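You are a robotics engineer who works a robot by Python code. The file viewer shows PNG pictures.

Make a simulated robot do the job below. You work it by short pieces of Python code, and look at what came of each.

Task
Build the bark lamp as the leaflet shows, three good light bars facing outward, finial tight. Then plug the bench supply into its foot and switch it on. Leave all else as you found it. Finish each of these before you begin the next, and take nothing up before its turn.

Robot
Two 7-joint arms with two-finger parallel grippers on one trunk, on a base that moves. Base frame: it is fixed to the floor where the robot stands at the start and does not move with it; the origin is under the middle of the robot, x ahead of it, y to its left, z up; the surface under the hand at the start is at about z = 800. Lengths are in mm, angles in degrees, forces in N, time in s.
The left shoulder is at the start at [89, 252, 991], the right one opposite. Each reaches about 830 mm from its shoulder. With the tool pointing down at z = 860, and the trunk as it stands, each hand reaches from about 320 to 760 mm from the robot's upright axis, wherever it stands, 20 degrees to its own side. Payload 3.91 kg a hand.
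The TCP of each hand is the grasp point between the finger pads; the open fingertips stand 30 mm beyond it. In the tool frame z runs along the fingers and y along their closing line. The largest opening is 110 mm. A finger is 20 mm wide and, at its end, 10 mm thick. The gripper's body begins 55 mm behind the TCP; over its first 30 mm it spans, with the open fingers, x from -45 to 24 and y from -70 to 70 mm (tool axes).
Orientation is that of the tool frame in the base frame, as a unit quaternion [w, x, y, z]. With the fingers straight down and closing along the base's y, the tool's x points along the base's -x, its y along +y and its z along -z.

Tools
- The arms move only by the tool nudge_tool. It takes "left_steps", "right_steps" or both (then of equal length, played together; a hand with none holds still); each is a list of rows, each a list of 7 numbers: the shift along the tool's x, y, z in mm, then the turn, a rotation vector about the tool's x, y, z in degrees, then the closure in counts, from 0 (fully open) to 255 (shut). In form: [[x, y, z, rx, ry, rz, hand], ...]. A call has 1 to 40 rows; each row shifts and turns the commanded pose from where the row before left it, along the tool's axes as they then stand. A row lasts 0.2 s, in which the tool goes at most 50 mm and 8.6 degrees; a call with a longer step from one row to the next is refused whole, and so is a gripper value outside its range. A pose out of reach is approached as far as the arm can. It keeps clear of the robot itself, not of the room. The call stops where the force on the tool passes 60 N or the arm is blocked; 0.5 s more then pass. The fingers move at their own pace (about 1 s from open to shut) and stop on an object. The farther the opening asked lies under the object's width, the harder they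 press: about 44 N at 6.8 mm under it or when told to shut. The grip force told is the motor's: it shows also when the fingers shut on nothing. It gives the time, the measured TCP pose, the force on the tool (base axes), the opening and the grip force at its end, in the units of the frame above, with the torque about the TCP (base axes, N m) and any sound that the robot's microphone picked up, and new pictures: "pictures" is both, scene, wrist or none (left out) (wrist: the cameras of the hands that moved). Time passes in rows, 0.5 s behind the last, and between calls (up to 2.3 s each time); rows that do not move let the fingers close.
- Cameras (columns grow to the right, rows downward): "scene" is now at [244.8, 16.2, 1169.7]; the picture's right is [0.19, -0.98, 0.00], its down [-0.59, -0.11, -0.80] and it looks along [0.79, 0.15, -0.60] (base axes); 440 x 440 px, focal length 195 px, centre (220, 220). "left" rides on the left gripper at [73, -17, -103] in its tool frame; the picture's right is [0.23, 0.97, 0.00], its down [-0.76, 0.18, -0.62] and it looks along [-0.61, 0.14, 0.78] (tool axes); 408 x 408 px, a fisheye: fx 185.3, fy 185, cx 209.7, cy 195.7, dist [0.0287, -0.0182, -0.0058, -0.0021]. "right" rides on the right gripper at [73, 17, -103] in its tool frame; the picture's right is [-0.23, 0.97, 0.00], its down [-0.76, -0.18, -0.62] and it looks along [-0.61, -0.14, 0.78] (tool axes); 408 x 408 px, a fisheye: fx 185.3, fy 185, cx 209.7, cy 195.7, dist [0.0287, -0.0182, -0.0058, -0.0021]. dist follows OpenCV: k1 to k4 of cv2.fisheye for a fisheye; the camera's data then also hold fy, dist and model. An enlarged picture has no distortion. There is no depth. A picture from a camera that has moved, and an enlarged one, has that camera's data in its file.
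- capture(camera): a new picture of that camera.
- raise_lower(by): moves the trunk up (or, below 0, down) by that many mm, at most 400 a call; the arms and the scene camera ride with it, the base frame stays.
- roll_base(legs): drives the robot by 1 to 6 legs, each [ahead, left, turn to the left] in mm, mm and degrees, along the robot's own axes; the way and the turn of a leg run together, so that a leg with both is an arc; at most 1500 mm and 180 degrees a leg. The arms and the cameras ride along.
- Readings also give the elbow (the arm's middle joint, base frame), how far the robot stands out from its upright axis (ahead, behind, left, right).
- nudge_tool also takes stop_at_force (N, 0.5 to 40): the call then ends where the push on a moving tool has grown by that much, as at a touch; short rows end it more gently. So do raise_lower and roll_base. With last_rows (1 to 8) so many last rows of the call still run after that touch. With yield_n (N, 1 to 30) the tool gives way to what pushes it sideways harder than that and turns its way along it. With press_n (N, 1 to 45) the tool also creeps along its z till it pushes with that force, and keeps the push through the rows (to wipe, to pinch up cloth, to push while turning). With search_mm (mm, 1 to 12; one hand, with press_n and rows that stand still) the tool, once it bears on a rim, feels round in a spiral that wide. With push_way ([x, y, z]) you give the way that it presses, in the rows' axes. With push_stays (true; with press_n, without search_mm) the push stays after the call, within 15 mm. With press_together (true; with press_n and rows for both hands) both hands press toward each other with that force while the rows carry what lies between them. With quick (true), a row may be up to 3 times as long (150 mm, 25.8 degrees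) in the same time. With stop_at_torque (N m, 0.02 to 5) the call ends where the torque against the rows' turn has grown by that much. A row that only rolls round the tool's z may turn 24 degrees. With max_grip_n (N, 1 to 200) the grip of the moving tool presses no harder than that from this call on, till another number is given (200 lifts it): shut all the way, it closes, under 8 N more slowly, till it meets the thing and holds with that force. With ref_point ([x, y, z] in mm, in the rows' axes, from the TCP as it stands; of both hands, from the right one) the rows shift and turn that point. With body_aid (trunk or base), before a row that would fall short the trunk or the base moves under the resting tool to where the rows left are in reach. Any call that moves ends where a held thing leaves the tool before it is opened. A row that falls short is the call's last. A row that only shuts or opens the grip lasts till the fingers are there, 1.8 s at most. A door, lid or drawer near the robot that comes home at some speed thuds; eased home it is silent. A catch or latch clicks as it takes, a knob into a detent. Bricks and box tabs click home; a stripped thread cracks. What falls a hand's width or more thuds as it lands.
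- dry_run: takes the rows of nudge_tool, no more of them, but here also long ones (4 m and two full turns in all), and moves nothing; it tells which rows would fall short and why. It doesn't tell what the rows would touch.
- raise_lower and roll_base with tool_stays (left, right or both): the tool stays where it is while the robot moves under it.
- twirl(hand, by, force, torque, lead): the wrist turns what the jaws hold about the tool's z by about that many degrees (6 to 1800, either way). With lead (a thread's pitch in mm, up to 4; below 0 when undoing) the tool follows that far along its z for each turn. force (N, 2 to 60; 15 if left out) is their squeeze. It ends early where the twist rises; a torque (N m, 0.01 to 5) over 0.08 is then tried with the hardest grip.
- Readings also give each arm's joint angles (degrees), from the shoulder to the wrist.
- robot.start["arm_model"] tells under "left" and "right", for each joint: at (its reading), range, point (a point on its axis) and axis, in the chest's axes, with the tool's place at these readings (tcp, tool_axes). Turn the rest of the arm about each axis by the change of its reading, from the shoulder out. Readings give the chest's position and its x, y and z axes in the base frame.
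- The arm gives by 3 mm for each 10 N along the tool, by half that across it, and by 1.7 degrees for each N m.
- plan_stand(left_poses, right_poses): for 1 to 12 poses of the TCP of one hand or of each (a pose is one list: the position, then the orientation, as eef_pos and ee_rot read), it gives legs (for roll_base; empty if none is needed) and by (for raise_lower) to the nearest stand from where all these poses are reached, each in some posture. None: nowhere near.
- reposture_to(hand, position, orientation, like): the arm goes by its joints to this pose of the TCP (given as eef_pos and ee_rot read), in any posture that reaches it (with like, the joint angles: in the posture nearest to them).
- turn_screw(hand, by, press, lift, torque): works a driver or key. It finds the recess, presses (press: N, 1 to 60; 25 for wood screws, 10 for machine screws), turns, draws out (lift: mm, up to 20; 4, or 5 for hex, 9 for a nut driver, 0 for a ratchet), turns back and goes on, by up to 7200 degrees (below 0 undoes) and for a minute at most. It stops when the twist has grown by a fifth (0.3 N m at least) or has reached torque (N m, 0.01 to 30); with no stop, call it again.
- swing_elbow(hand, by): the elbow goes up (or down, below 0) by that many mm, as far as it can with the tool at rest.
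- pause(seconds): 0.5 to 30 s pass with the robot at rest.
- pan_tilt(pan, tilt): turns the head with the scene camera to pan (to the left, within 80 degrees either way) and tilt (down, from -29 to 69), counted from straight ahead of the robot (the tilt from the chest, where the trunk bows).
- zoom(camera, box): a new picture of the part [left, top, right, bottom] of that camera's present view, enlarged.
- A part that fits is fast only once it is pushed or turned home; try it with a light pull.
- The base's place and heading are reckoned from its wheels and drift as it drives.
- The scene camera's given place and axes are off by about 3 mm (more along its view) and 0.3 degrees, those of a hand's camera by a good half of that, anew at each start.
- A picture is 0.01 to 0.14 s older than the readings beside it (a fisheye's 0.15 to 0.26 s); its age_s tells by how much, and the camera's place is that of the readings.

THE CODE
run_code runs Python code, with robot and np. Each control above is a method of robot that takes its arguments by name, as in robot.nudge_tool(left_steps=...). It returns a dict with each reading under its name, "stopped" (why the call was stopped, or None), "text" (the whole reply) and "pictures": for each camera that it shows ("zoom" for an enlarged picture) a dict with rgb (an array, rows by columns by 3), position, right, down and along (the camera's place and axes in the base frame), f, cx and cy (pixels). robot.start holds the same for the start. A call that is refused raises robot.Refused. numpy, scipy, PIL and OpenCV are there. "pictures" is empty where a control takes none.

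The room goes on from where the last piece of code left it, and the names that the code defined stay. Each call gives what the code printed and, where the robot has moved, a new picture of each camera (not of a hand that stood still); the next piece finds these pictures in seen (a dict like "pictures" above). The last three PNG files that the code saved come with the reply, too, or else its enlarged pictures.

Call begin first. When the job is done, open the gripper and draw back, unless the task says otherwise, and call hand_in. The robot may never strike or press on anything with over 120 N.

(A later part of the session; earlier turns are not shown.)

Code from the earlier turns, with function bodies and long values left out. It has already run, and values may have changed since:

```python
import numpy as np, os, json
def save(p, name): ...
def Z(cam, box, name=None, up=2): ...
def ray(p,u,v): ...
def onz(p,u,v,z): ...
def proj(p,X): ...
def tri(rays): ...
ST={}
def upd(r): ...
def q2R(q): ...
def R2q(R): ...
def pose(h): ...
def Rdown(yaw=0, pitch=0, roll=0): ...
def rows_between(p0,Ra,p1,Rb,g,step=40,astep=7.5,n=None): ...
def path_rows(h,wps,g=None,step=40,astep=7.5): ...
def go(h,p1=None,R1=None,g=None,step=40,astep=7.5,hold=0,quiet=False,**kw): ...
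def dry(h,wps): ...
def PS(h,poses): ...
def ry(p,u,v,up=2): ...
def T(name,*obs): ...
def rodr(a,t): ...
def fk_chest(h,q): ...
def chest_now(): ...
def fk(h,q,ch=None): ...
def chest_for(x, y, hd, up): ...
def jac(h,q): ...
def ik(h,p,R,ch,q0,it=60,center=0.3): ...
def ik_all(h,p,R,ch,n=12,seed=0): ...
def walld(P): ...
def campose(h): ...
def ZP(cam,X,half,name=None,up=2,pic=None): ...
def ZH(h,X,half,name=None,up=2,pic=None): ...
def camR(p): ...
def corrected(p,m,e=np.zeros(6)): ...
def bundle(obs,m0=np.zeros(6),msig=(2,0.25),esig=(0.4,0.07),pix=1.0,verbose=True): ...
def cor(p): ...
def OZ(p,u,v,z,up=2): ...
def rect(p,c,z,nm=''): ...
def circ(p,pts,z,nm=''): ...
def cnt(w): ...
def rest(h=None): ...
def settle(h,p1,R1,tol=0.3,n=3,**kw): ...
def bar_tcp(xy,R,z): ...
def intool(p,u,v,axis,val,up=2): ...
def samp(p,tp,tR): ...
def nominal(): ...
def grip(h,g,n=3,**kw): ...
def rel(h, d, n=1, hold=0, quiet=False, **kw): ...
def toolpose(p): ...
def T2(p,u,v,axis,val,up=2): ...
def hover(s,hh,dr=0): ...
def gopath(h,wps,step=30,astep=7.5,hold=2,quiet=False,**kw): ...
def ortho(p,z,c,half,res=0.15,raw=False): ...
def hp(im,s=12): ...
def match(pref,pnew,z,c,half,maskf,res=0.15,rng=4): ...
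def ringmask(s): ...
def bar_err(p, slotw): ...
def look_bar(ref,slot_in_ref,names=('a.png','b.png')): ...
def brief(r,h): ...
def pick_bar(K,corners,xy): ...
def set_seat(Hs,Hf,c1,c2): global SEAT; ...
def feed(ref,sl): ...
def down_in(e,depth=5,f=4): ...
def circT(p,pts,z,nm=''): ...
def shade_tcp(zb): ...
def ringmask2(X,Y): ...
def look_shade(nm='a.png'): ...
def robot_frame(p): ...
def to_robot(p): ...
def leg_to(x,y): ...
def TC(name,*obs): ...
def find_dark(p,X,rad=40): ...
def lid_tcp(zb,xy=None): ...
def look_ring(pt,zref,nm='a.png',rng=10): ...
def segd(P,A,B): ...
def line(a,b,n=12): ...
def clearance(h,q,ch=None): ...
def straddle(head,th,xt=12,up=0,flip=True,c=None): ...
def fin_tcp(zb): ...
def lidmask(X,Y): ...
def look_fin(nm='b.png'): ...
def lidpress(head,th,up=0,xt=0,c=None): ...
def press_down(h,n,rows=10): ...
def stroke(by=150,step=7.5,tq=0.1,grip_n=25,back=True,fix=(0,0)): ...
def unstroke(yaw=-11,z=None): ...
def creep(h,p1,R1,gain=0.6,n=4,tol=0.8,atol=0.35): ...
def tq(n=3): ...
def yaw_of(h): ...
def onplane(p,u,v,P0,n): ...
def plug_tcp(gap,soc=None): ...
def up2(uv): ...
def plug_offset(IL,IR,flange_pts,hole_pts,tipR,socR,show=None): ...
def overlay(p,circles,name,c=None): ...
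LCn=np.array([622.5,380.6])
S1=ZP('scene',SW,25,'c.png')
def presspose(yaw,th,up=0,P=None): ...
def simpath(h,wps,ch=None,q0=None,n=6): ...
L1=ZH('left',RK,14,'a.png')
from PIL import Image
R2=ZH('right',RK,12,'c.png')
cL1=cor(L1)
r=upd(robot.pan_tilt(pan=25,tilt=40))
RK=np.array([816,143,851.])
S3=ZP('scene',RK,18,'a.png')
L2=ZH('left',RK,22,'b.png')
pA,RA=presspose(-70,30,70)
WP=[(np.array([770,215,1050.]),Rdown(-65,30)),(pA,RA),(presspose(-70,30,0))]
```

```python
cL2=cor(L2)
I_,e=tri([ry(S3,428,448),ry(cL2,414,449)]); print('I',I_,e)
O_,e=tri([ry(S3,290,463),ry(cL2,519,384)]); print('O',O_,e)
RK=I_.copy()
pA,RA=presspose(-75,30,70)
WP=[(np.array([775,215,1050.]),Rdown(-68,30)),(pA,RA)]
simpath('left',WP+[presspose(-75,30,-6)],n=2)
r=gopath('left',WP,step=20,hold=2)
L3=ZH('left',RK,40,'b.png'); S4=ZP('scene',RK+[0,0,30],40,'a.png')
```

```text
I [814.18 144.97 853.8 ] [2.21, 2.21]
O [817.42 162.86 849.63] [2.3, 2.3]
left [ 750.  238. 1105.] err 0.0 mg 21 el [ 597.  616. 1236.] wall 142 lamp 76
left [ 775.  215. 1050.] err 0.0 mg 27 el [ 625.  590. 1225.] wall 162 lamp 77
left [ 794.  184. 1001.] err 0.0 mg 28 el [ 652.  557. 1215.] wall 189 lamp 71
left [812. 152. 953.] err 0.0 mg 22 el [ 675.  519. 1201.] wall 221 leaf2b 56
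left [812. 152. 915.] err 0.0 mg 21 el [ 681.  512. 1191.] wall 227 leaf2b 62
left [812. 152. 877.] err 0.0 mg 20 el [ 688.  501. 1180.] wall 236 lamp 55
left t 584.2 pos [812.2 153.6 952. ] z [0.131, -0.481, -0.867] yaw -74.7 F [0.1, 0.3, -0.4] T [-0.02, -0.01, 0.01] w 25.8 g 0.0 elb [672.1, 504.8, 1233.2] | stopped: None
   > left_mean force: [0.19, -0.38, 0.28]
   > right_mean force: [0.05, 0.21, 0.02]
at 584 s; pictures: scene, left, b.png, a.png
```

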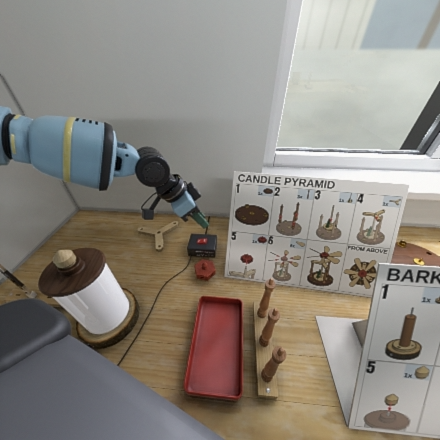

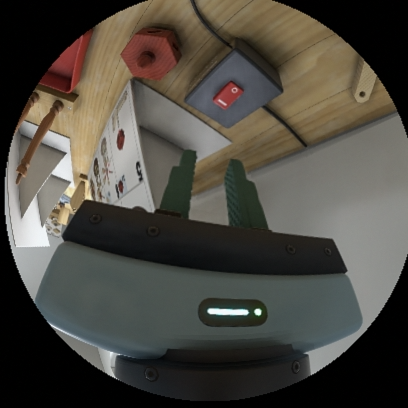

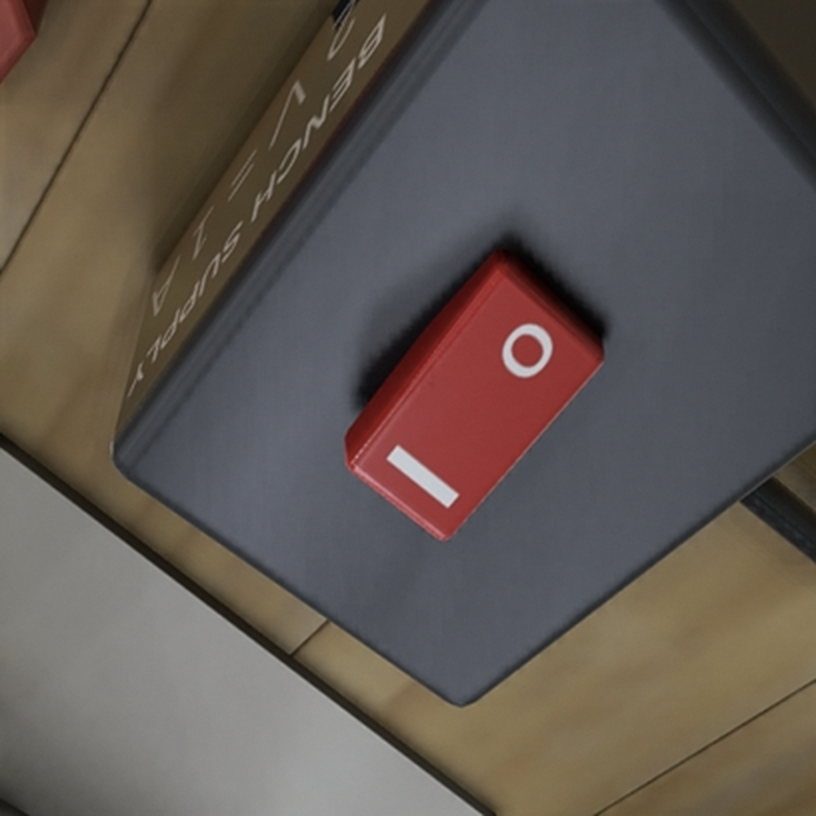

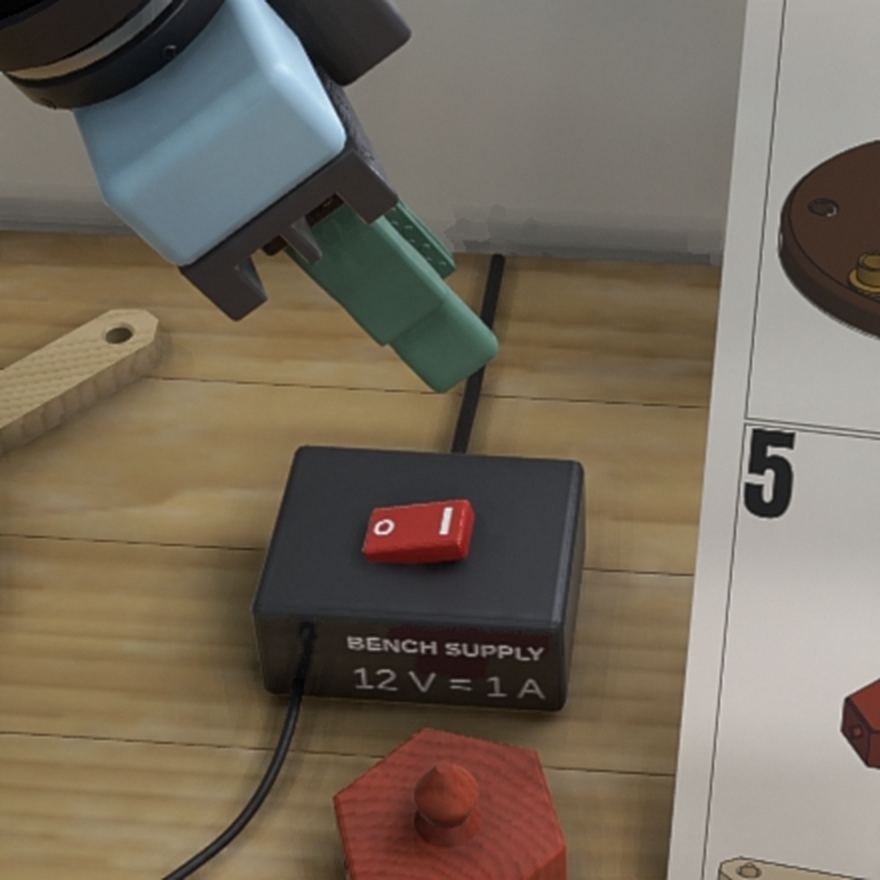

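```python
cL3=cor(L3)
I_,e=tri([ry(S3,428,448),ry(cL2,414,449),ry(cL3,423,476)]); print('I',I_,e)
O_,e=tri([ry(S3,290,463),ry(cL2,519,384),ry(cL3,527,350)]); print('O',O_,e)
I2_,e=tri([ry(cL2,414,449),ry(cL3,423,476)]); print('I left only',I2_,e)
O2_,e=tri([ry(cL2,519,384),ry(cL3,527,350)]); print('O left only',O2_,e)
for z in (848,851,854): print(z,OZ(cL3,423,476,z))
Ip=OZ(cL3,423,476,852.5)
ax=(I_-O_)*[1,1,0]; ax/=np.linalg.norm(ax); print('axis',ax)
RK=Ip+ax*0.5
r=grip('left',cnt(1),n=3)
p,R=presspose(-75,30,16)
r=go('left',p,R,step=12,hold=2,stop_at_force=4)
L4=ZH('left',RK,35,'b.png'); S4=ZP('scene',RK+[0,0,10],20,'a.png')
```

```text
I [815.64 144.44 853.02] [2.94, 1.63, 1.5]
O [818.77 162.29 849.07] [3.12, 1.56, 1.66]
I left only [818.31 140.85 849.59] [0.08, 0.08]
O left only [821.38 159.22 846.02] [0.03, 0.03]
848 [818.3  137.22 848.  ]
851 [817.32 139.42 851.  ]
854 [816.35 141.63 854.  ]
axis [-0.17 -0.98  0.  ]
left t 585.4 pos [812.5 153.5 951.7] z [0.126, -0.483, -0.867] yaw -75.3 F [0.5, 0.0, 0.3] T [0.01, -0.01, 0.03] w 0.0 g 34.3 elb [670.9, 504.6, 1234.0] | stopped: None
   > left_mean force: [0.01, -0.14, 0.13]
   > right_mean force: [0.15, 0.03, -0.1]
left t 588.2 pos [814.8 146.  898.2] z [0.13, -0.483, -0.866] yaw -74.7 F [-0.1, -1.0, -0.6] T [-0.03, 0.02, 0.04] w 0.0 g 34.5 elb [683.0, 487.3, 1212.9] | stopped: None
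   > left_mean force: [0.17, -0.1, 0.25]
   > right_mean force: [-0.24, -0.12, 0.17]
at 588 s; pictures: scene, left, b.png, a.png
```

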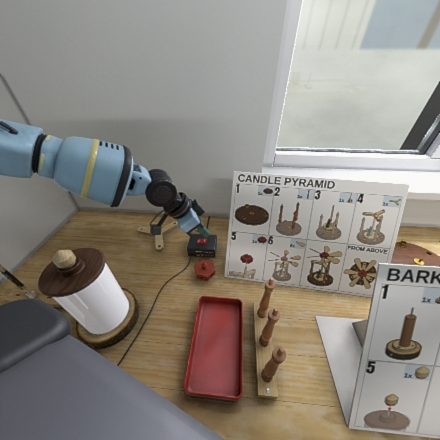

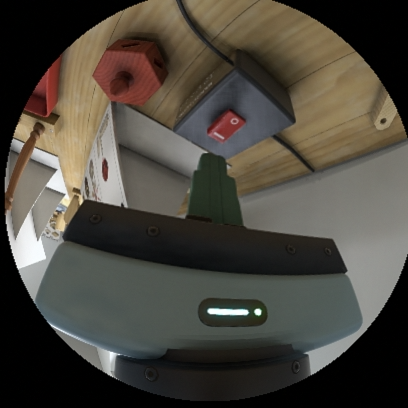

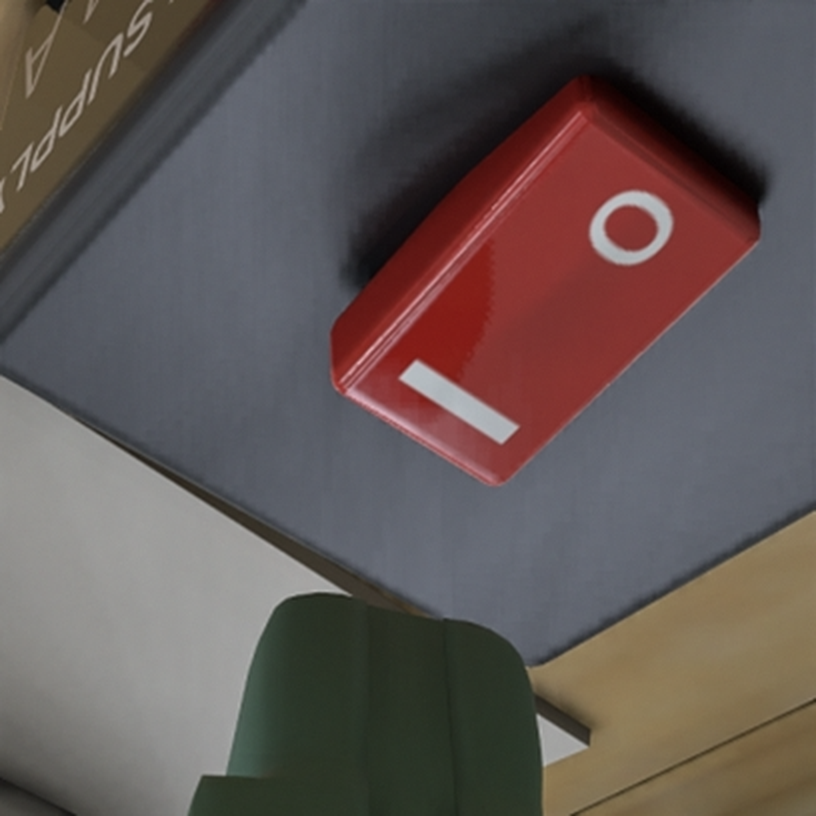

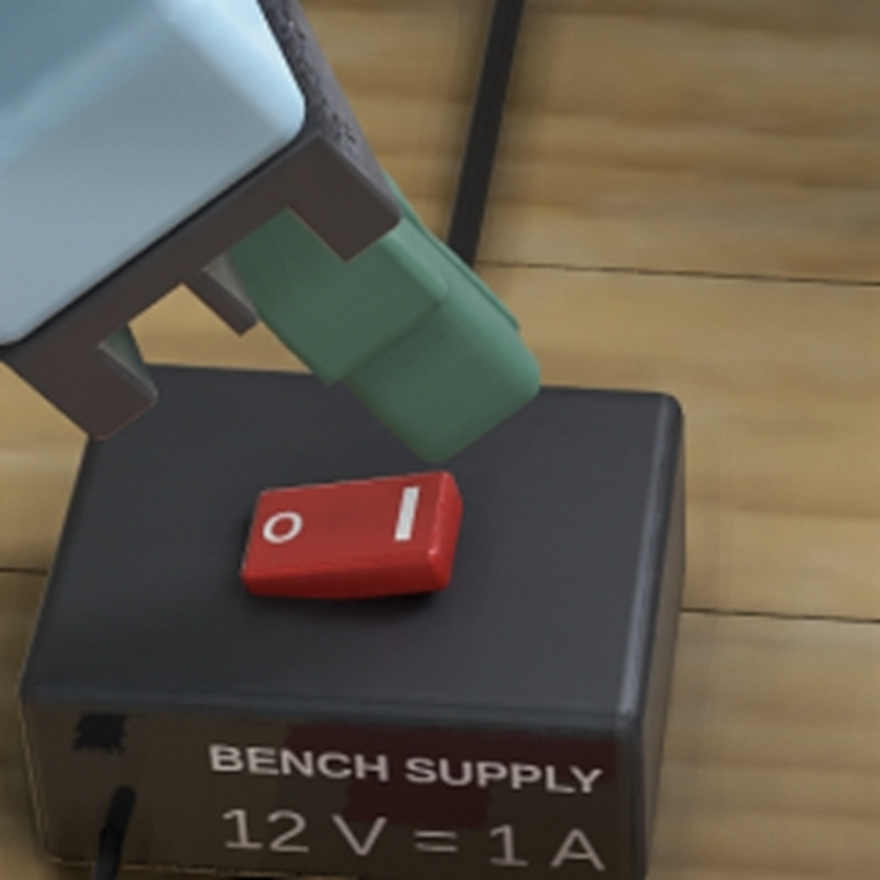

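```python
cL4=cor(L4)
I2_,e=tri([ry(cL2,414,449),ry(cL3,423,476),ry(cL4,459,402)]); print('I left only',I2_,e)
O2_,e=tri([ry(cL2,519,384),ry(cL3,527,350),ry(cL4,631,228)]); print('O left only',O2_,e)
print(tri([ry(cL3,423,476),ry(cL4,459,402)]))
p,R=pose('left'); print('edge now',p+R.apply([8,0,29]))
RK=I2_+ax*0.5
p,R=presspose(-75,30,7)
r=go('left',p,R,step=5,hold=2,stop_at_force=3)
p,R=pose('left'); print('edge now',p+R.apply([8,0,29]),'target',RK)
L5=ZH('left',RK,35,'b.png'); S4=ZP('scene',RK+[0,0,10],20,'a.png')
```

```text
I left only [818.66 140.59 849.16] [0.09, 0.26, 0.34]
O left only [821.96 158.79 845.15] [0.11, 0.3, 0.41]
(array([818.38, 141.32, 849.96]), [0.28, 0.28])
edge now [816.73 138.68 869.08]
left t 589.4 pos [816.2 147.8 885. ] z [0.137, -0.482, -0.865] yaw -74.8 F [-0.7, 0.1, -0.1] T [-0.03, 0.0, -0.01] w 0.0 g 33.9 elb [683.8, 482.7, 1209.9] | stopped: None
   > left_mean force: [0.34, -0.06, 0.49]
   > right_mean force: [0.1, 0.01, -0.06]
edge now [818.38 140.51 855.89] target [818.58 140.1  849.16]
at 589 s; pictures: scene, left, b.png, a.png
```

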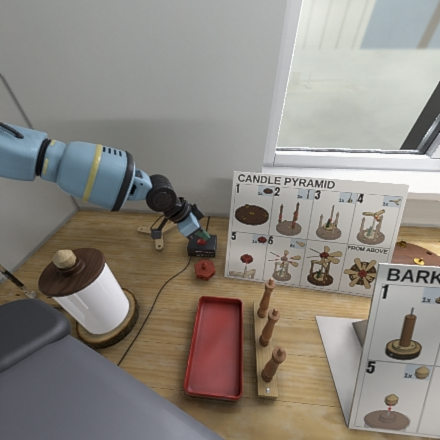

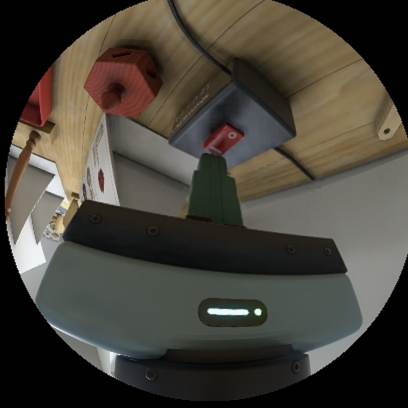

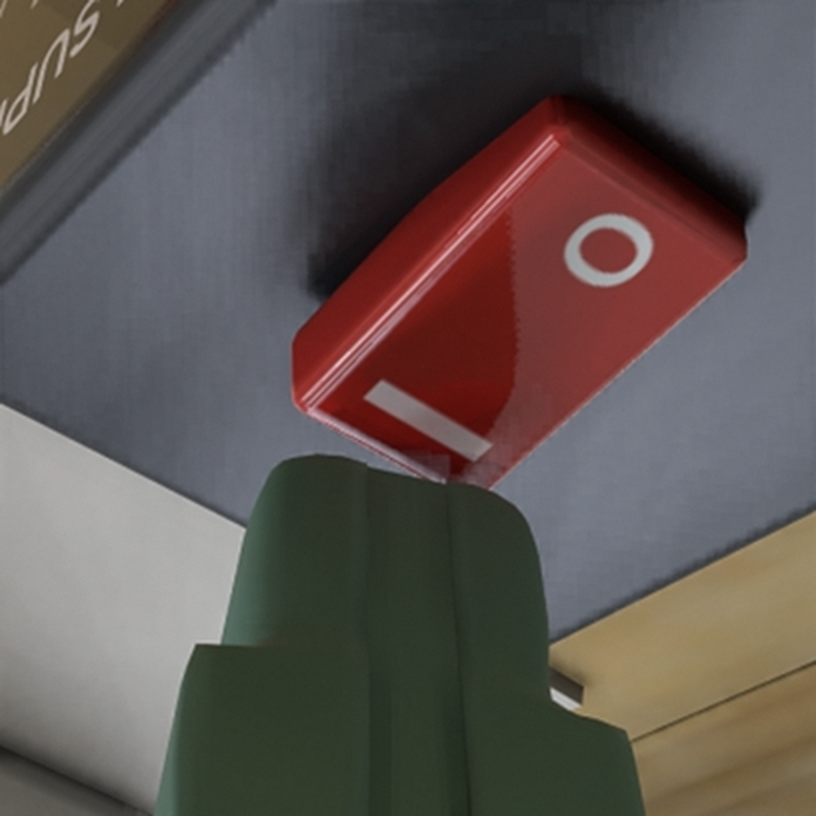

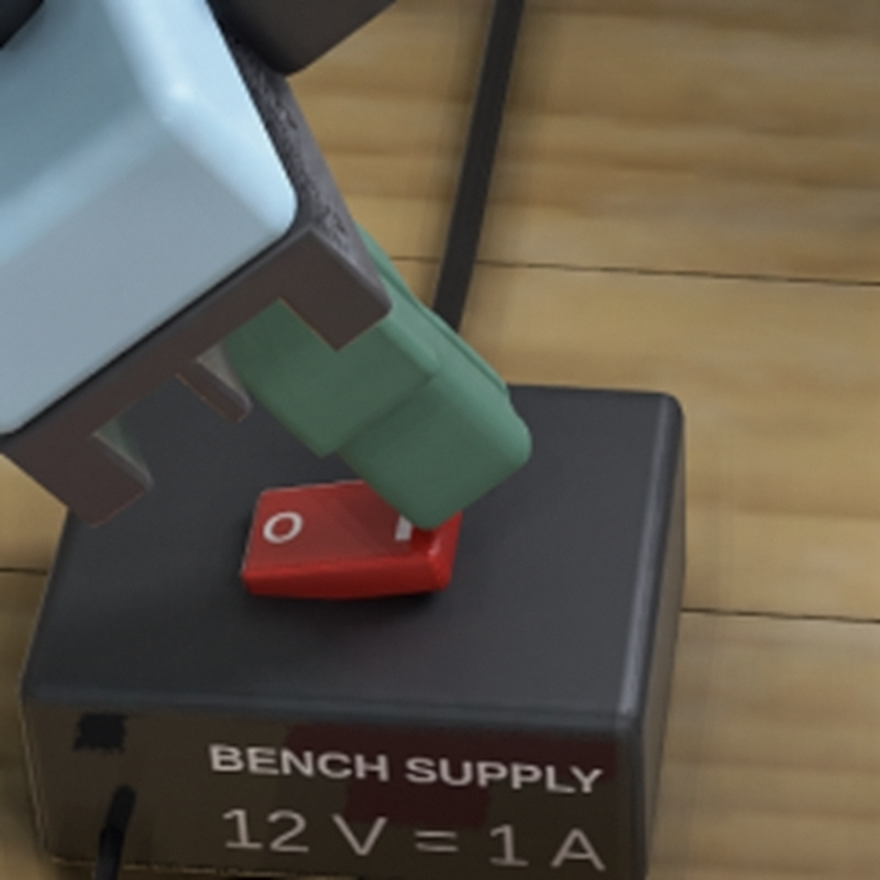

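```python
r=rel('left',[0,0,-14],n=10,hold=1,stop_at_force=9)
p,R=pose('left'); print('edge',p+R.apply([8,0,29]))
r=rel('left',[0,0,25],n=3,hold=2)
L5=ZH('left',RK,35,'b.png'); S4=ZP('scene',RK+[0,0,10],20,'a.png')
```

```text
left t 592.0 pos [816.7 147.9 876.9] z [0.138, -0.481, -0.866] yaw -74.7 F [-0.2, 0.2, 0.9] T [0.0, -0.02, 0.0] w 0.0 g 33.8 elb [685.7, 477.8, 1207.3] | stopped: stopped in row 11 (left hand): the force on the tool changed by as much as was asked; the commanded pose now lies on the row's line, as far along as the tool got
   > heard: click, click, click
edge [818.92 140.66 847.79]
left t 593.2 pos [817.  149.5 899.9] z [0.137, -0.482, -0.865] yaw -74.8 F [-0.8, -0.2, -0.5] T [-0.01, 0.03, -0.03] w 0.0 g 33.8 elb [681.0, 488.6, 1215.5] | stopped: None
   > left_mean force: [-0.24, 0.03, 0.03]
   > right_mean force: [-0.35, 0.3, 0.48]
at 593 s; pictures: scene, left, b.png, a.png
```

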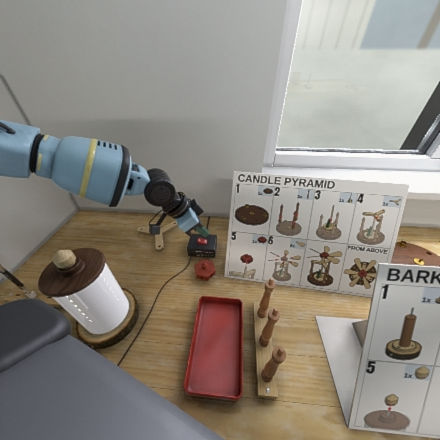

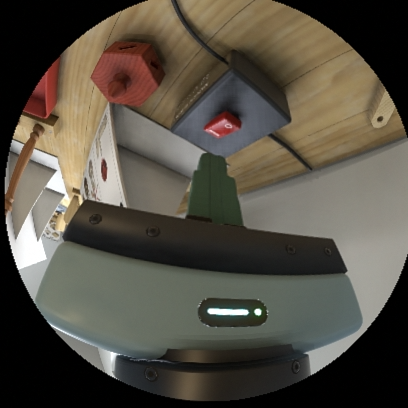

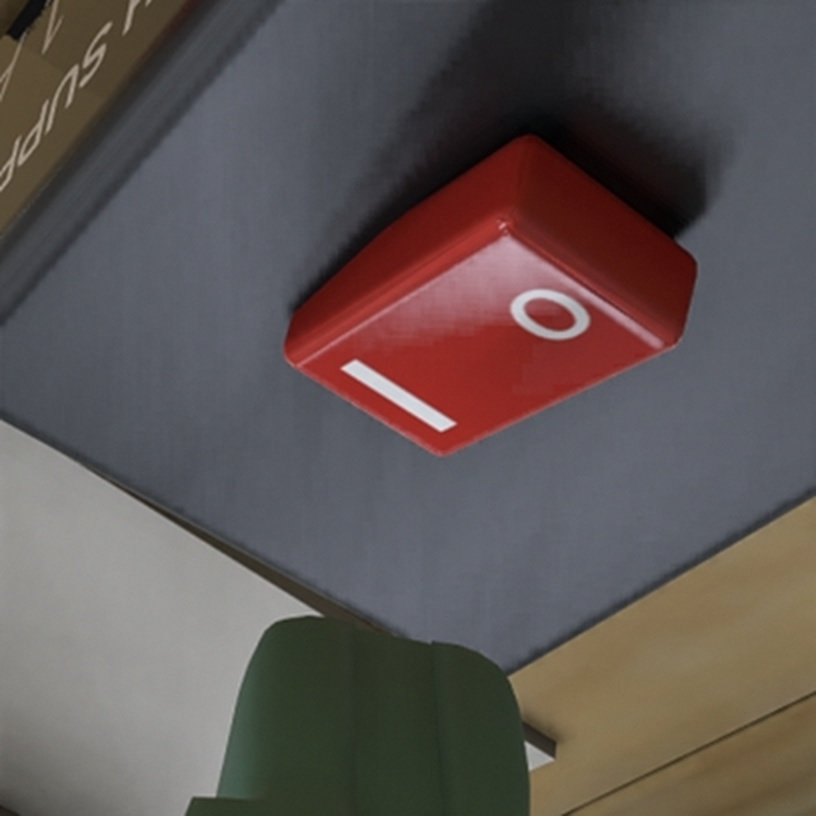

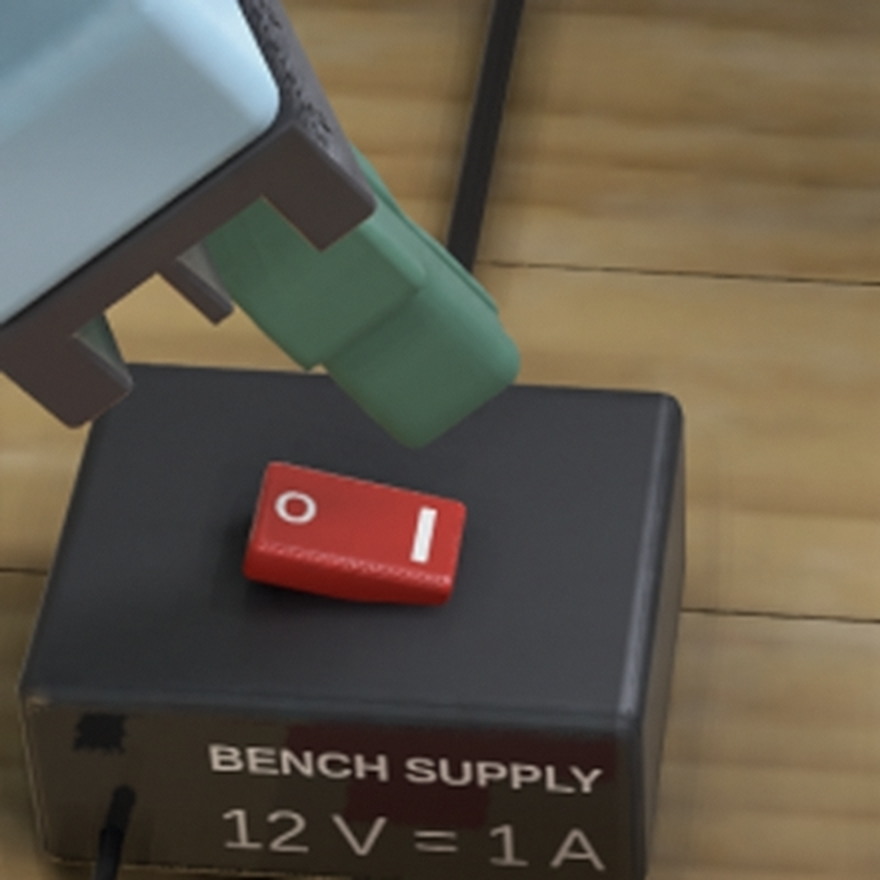

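```python
pA,RA=presspose(-75,30,75)
r=gopath('left',[(pA,RA),(np.array([775,215,1050.]),Rdown(-68,30)),(np.array([725,260,1162.]),Rdown(-50,35))],step=25,hold=1)
r=grip('left',0,n=4)
r=upd(robot.pan_tilt(pan=55,tilt=45))
S5=ZP('scene',np.r_[LCn,910],70,'a.png')
```

```text
left t 596.8 pos [ 723.8  262.2 1160.3] z [0.369, -0.445, -0.816] yaw -50.0 F [-0.4, -0.5, 0.0] T [0.01, 0.01, 0.03] w 0.0 g 33.9 elb [566.6, 634.9, 1250.8] | stopped: None
left t 598.5 pos [ 723.6  262.2 1160.4] z [0.369, -0.445, -0.816] yaw -50.0 F [-0.1, 0.2, 0.7] T [-0.02, 0.04, 0.01] w 109.9 g 0.0 elb [566.6, 634.9, 1250.8] | stopped: None
   > left_mean force: [0.02, 0.15, 0.0]
   > right_mean force: [0.04, 0.07, 0.13]
at 600 s; pictures: scene, left, a.png
```

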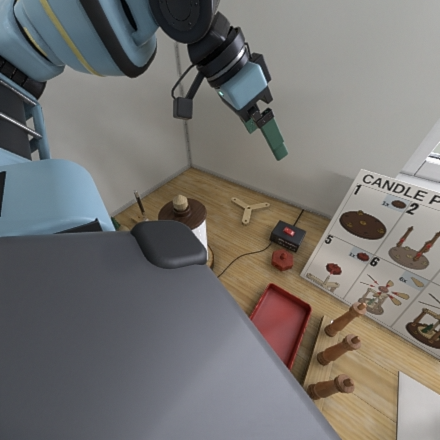

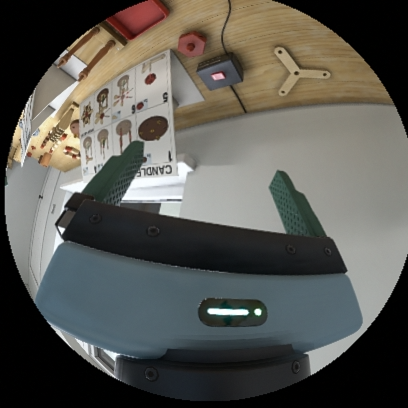

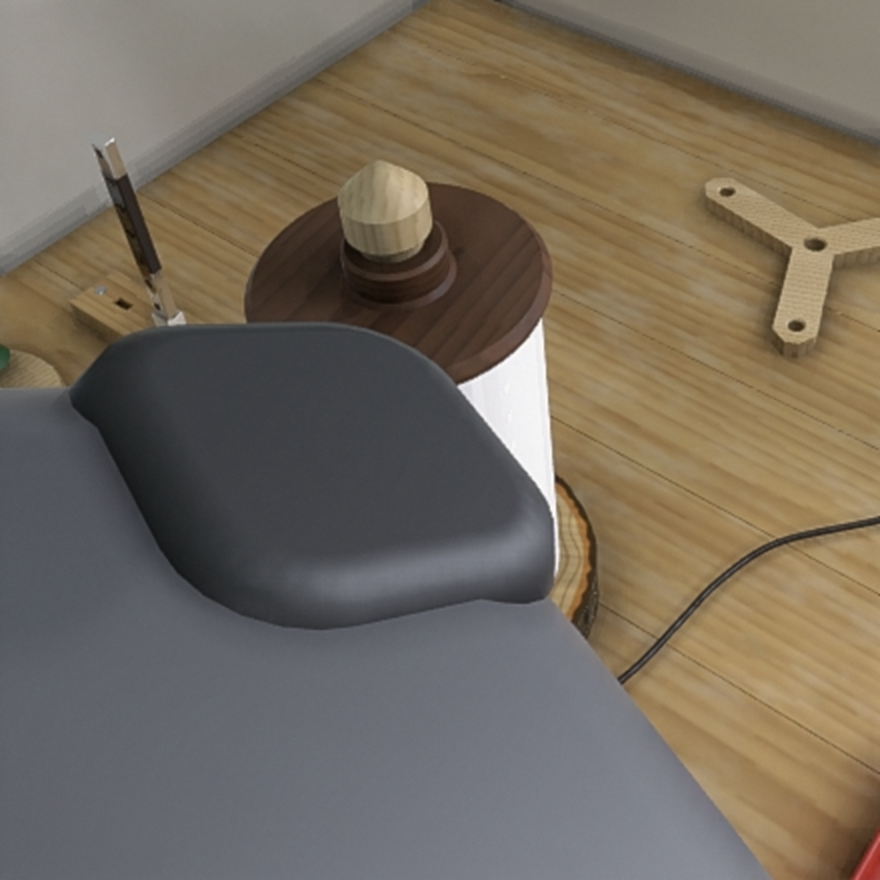

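```python
r=upd(robot.pan_tilt(pan=25,tilt=42))
S5=ZP('scene',np.r_[LCn,910],62,'a.png')
WV=[(np.array([740,350,1140.]),Rdown(-90,20)),(np.array([735,440,1115.]),Rdown(-135,5))]
simpath('left',WV,n=4); dry('left',WV)
```

```text
left [ 728.  284. 1155.] err 0.0 mg 22 el [ 570.  644. 1226.] wall 120 lamp 115
left [ 732.  306. 1150.] err 0.0 mg 26 el [ 570.  648. 1215.] wall 115 lamp 128
left [ 736.  328. 1145.] err 0.0 mg 30 el [ 568.  650. 1214.] wall 114 lamp 124
left [ 740.  350. 1140.] err 0.0 mg 27 el [ 563.  650. 1224.] wall 115 lamp 115
left [ 739.  372. 1134.] err 0.0 mg 25 el [ 552.  652. 1237.] wall 115 lamp 106
left [ 738.  395. 1128.] err 0.0 mg 24 el [ 538.  653. 1253.] wall 117 lamp 101
left [ 736.  418. 1121.] err 0.0 mg 23 el [ 527.  653. 1265.] wall 119 lamp 101
left [ 735.  440. 1115.] err 0.0 mg 22 el [ 516.  654. 1273.] wall 120 lamp 100
every row is in reach
at 601 s; pictures: scene, a.png
```

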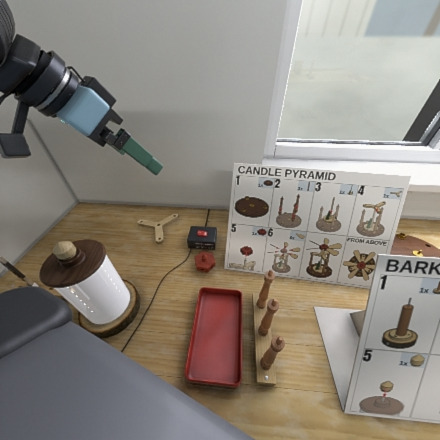

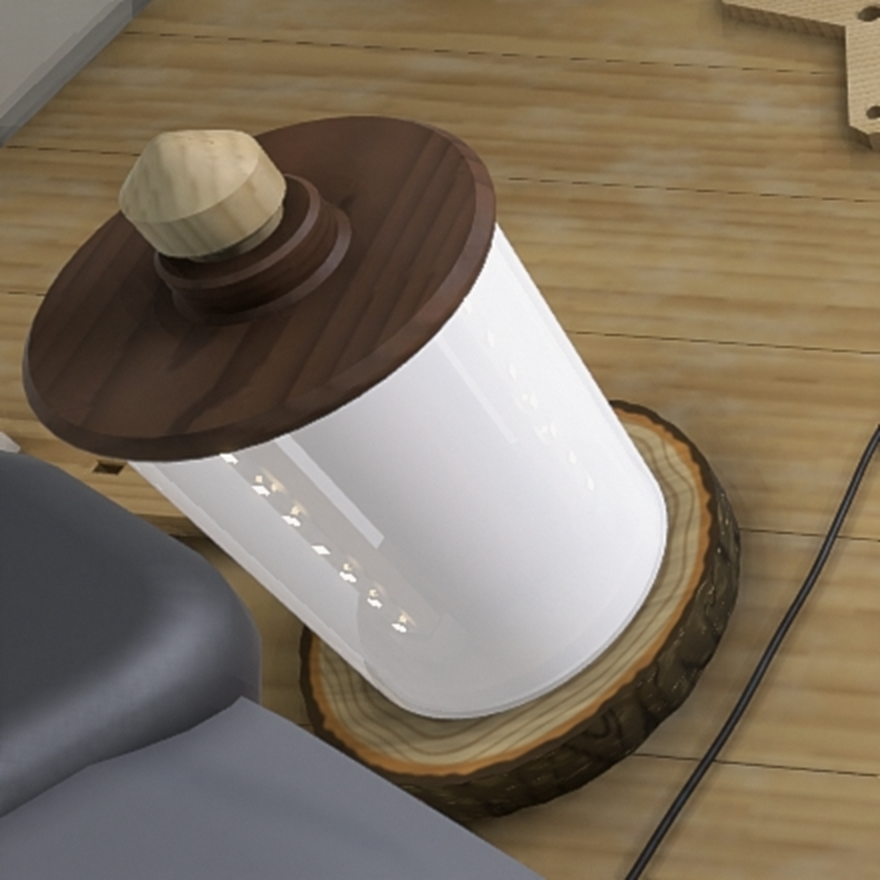

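```python
r=gopath('left',WV,step=20,hold=2,stop_at_force=8)
print(walld(np.array(ST['left_elbow'])))
L6=ZH('left',np.r_[LCn,910],62,'b.png')
```

```text
left t 609.2 pos [ 735.7  437.3 1118. ] z [-0.059, -0.061, -0.996] yaw -134.8 F [0.0, 0.4, 0.1] T [-0.01, 0.02, 0.01] w 109.9 g 0.0 elb [570.7, 660.9, 1168.0] | stopped: None
   > left_mean force: [0.17, -0.45, 0.4]
   > right_mean force: [0.19, 0.1, -0.26]
102.76280000000001
at 609 s; pictures: scene, left, b.png
```

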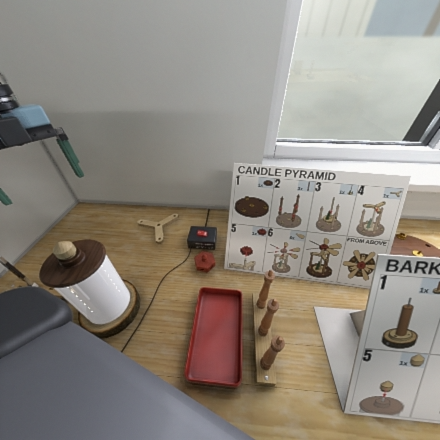

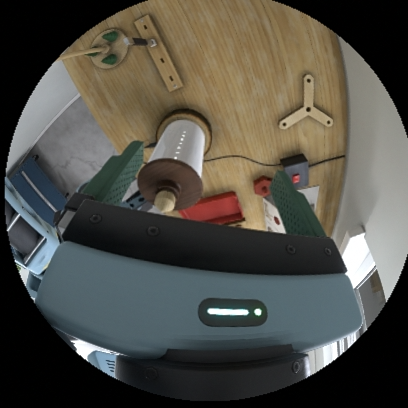

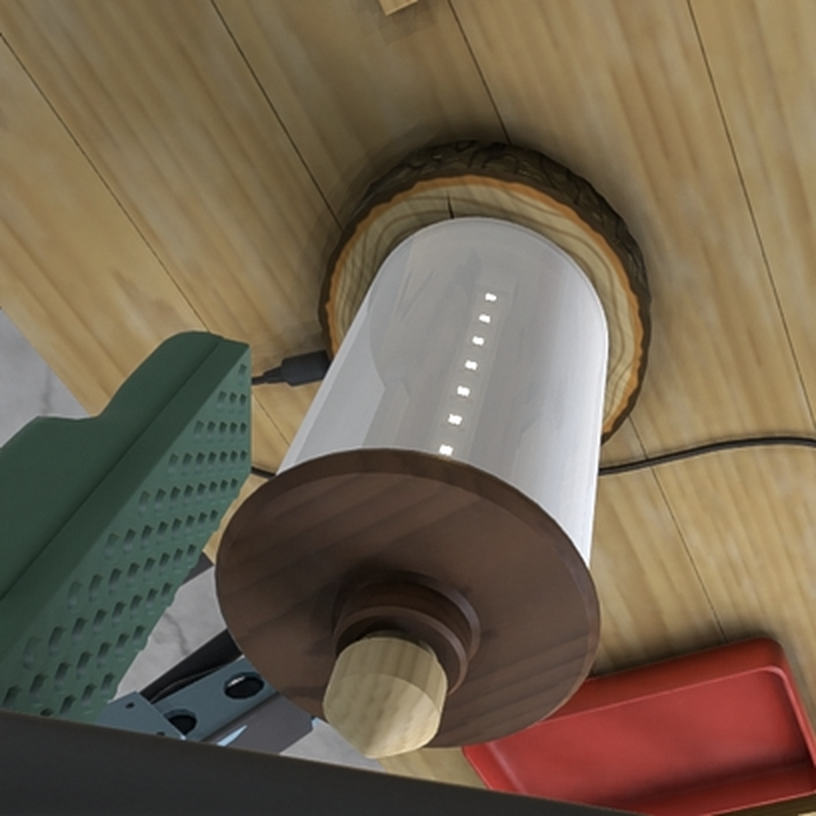

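```python
r=gopath('left',[(np.array([740,350,1145.]),Rdown(-90,20)),(np.array([715,255,1170.]),Rdown(-50,35))],step=20,hold=1)
print(walld(np.array(ST['left_elbow'])))
r=grip('right',0,n=3)
qL=np.array(ST['left_joint angles']); qR=np.array(ST['right_joint angles'])
for a in np.linspace(0,1,4):
    ch=chest_for(190+(6-190)*a,212+(157-212)*a,-30.7,130); print(a,min(clearance('left',qL,ch).values()),min(clearance('right',qR,ch).values()),walld(fk('left',qL,ch)[2][3]).round())
r=upd(robot.roll_base(legs=[leg_to(6,157)])); print(r['stopped'],ST['robot x, y, heading'])
r=upd(robot.pan_tilt(pan=35,tilt=35))
brief(r,'left'); brief(r,'right')
ZP('scene',np.array([680,300,880.]),100,'a.png')
```

```text
left t 612.5 pos [ 713.3  252.4 1168.2] z [0.368, -0.436, -0.821] yaw -50.3 F [0.1, -0.8, 1.0] T [0.01, -0.01, 0.01] w 109.9 g 0.1 elb [564.1, 627.5, 1267.3] | stopped: None
136.78840000000002
right t 613.6 pos [ 473.9 -135.1 1187.3] z [0.742, -0.346, -0.574] yaw -25.1 F [-0.5, 0.0, -0.4] T [0.0, 0.0, 0.0] w 109.3 g 0.0 elb [180.8, -335.2, 1261.8] | stopped: None
   > left_mean force: [-0.17, -0.07, 0.1]
   > right_mean force: [0.2, 0.17, 0.06]
0.0 117 98 136.0
0.3333333333333333 125 124 166.0
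0.6666666666666666 154 164 196.0
1.0 182 212 226.0
None [5.4, 151.0, -30.7]
left t 617.0 pos [ 527.6  192.7 1169. ] z [0.364, -0.44, -0.821] yaw -50.5 F [0.7, -1.4, -1.0] T [0.01, -0.03, -0.02] w 109.9 g 0.0 elb [377.9, 567.1, 1265.2] | stopped: None
right t 617.0 pos [ 289.6 -197.5 1187.1] z [0.742, -0.346, -0.574] yaw -25.1 F [-0.2, 0.1, 0.1] T [-0.03, 0.01, 0.01] w 109.3 g 0.1 elb [-3.0, -397.4, 1259.3] | stopped: None
at 617 s; pictures: scene, right, left, a.png
```

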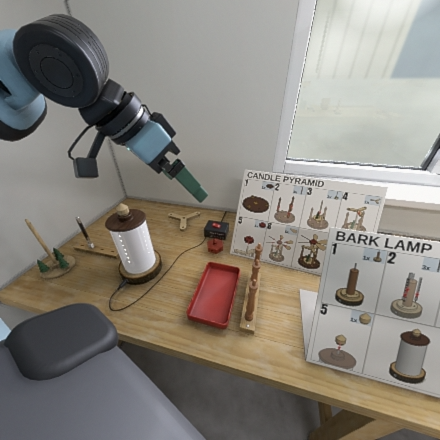

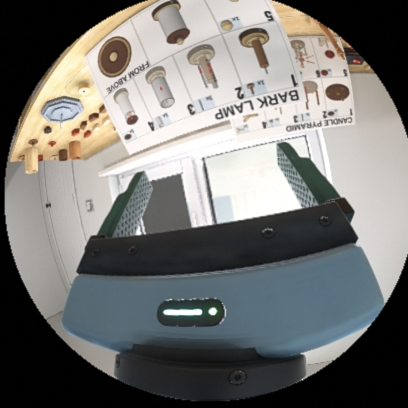

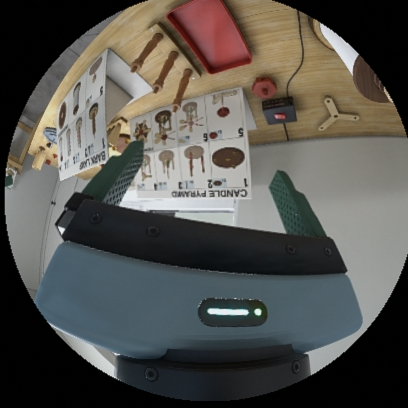

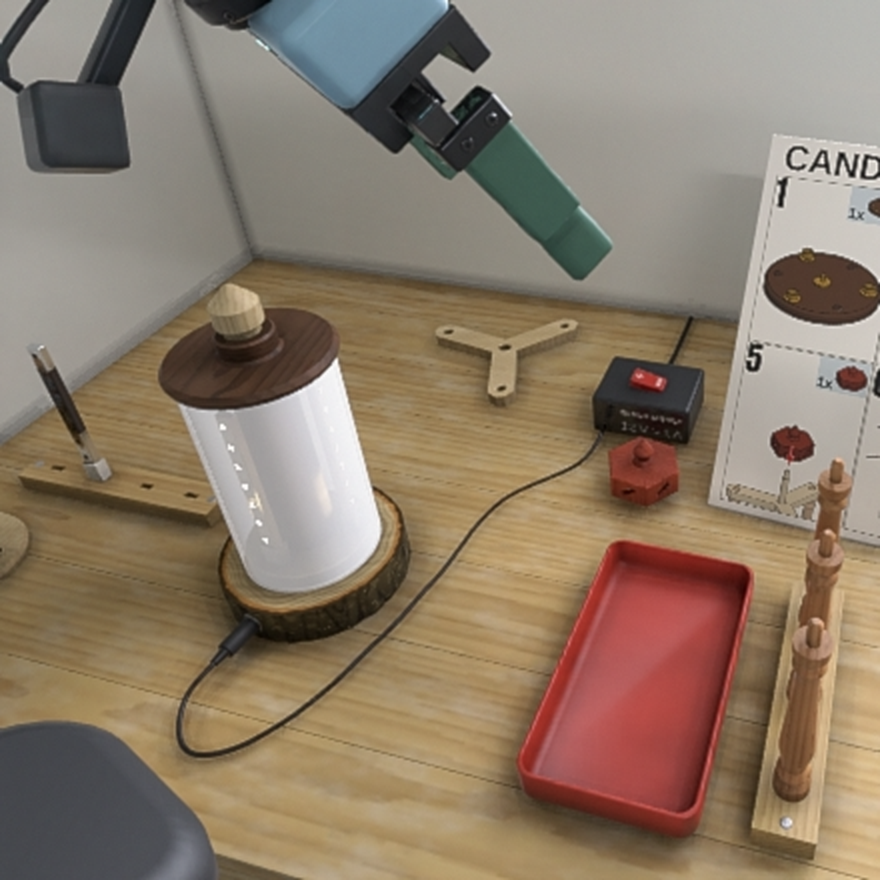

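```python
r=upd(robot.pause(seconds=4)); brief(r,'left')
im=Image.fromarray(robot.start['pictures']['scene']['rgb']).resize((880,880),Image.LANCZOS); im.save('a.png')
ZP('scene',np.r_[LCn,920],50,'b.png')
ZP('scene',RK,14,'c.png')
```

```text
left t 621.0 pos [ 527.6  192.7 1169. ] z [0.364, -0.44, -0.821] yaw -50.5 F [1.0, -0.7, -0.6] T [-0.02, -0.01, 0.0] w 109.9 g 0.0 elb [377.9, 567.1, 1265.2] | stopped: None
   > left_mean force: [0.09, 0.05, 0.02]
   > right_mean force: [-0.06, -0.03, -0.08]
at 621 s; pictures: scene, a.png, b.png, c.png
```

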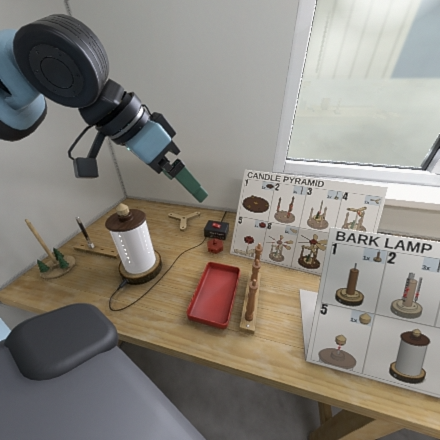

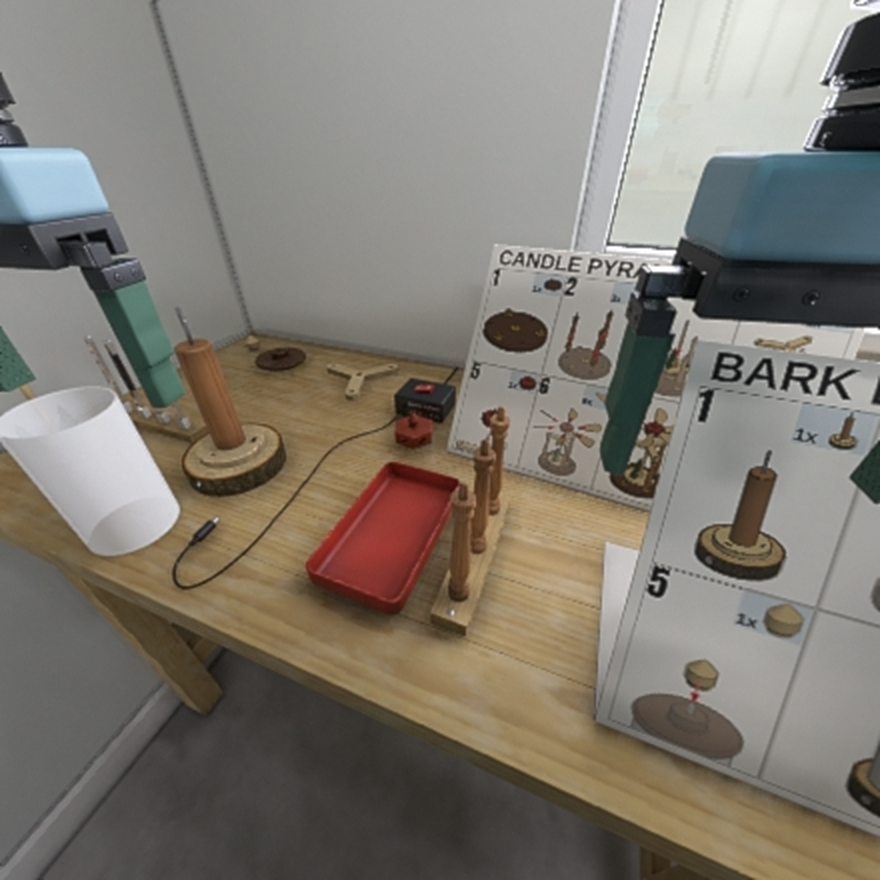

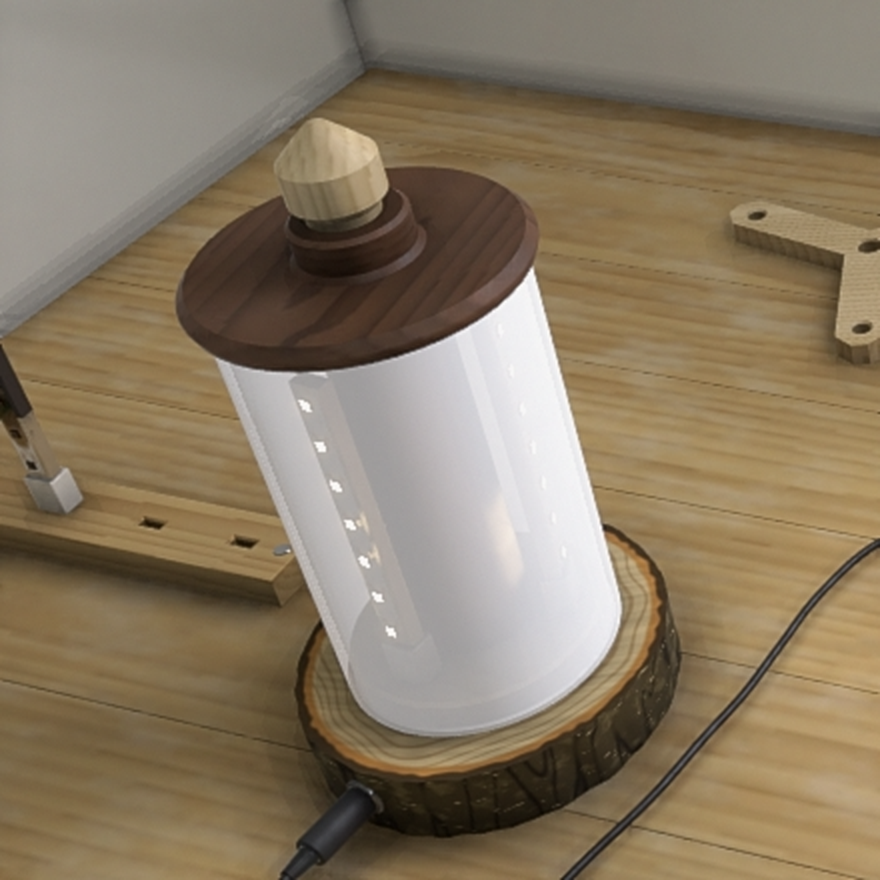

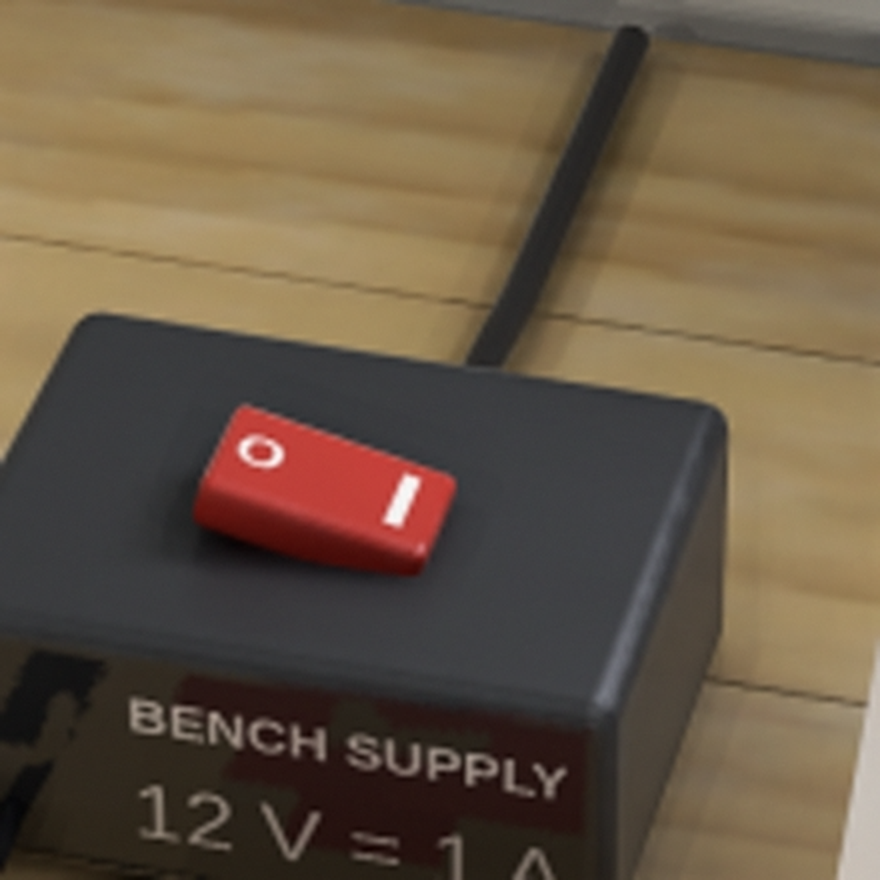

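Request:
hand_in()

```text
Handed in.
```

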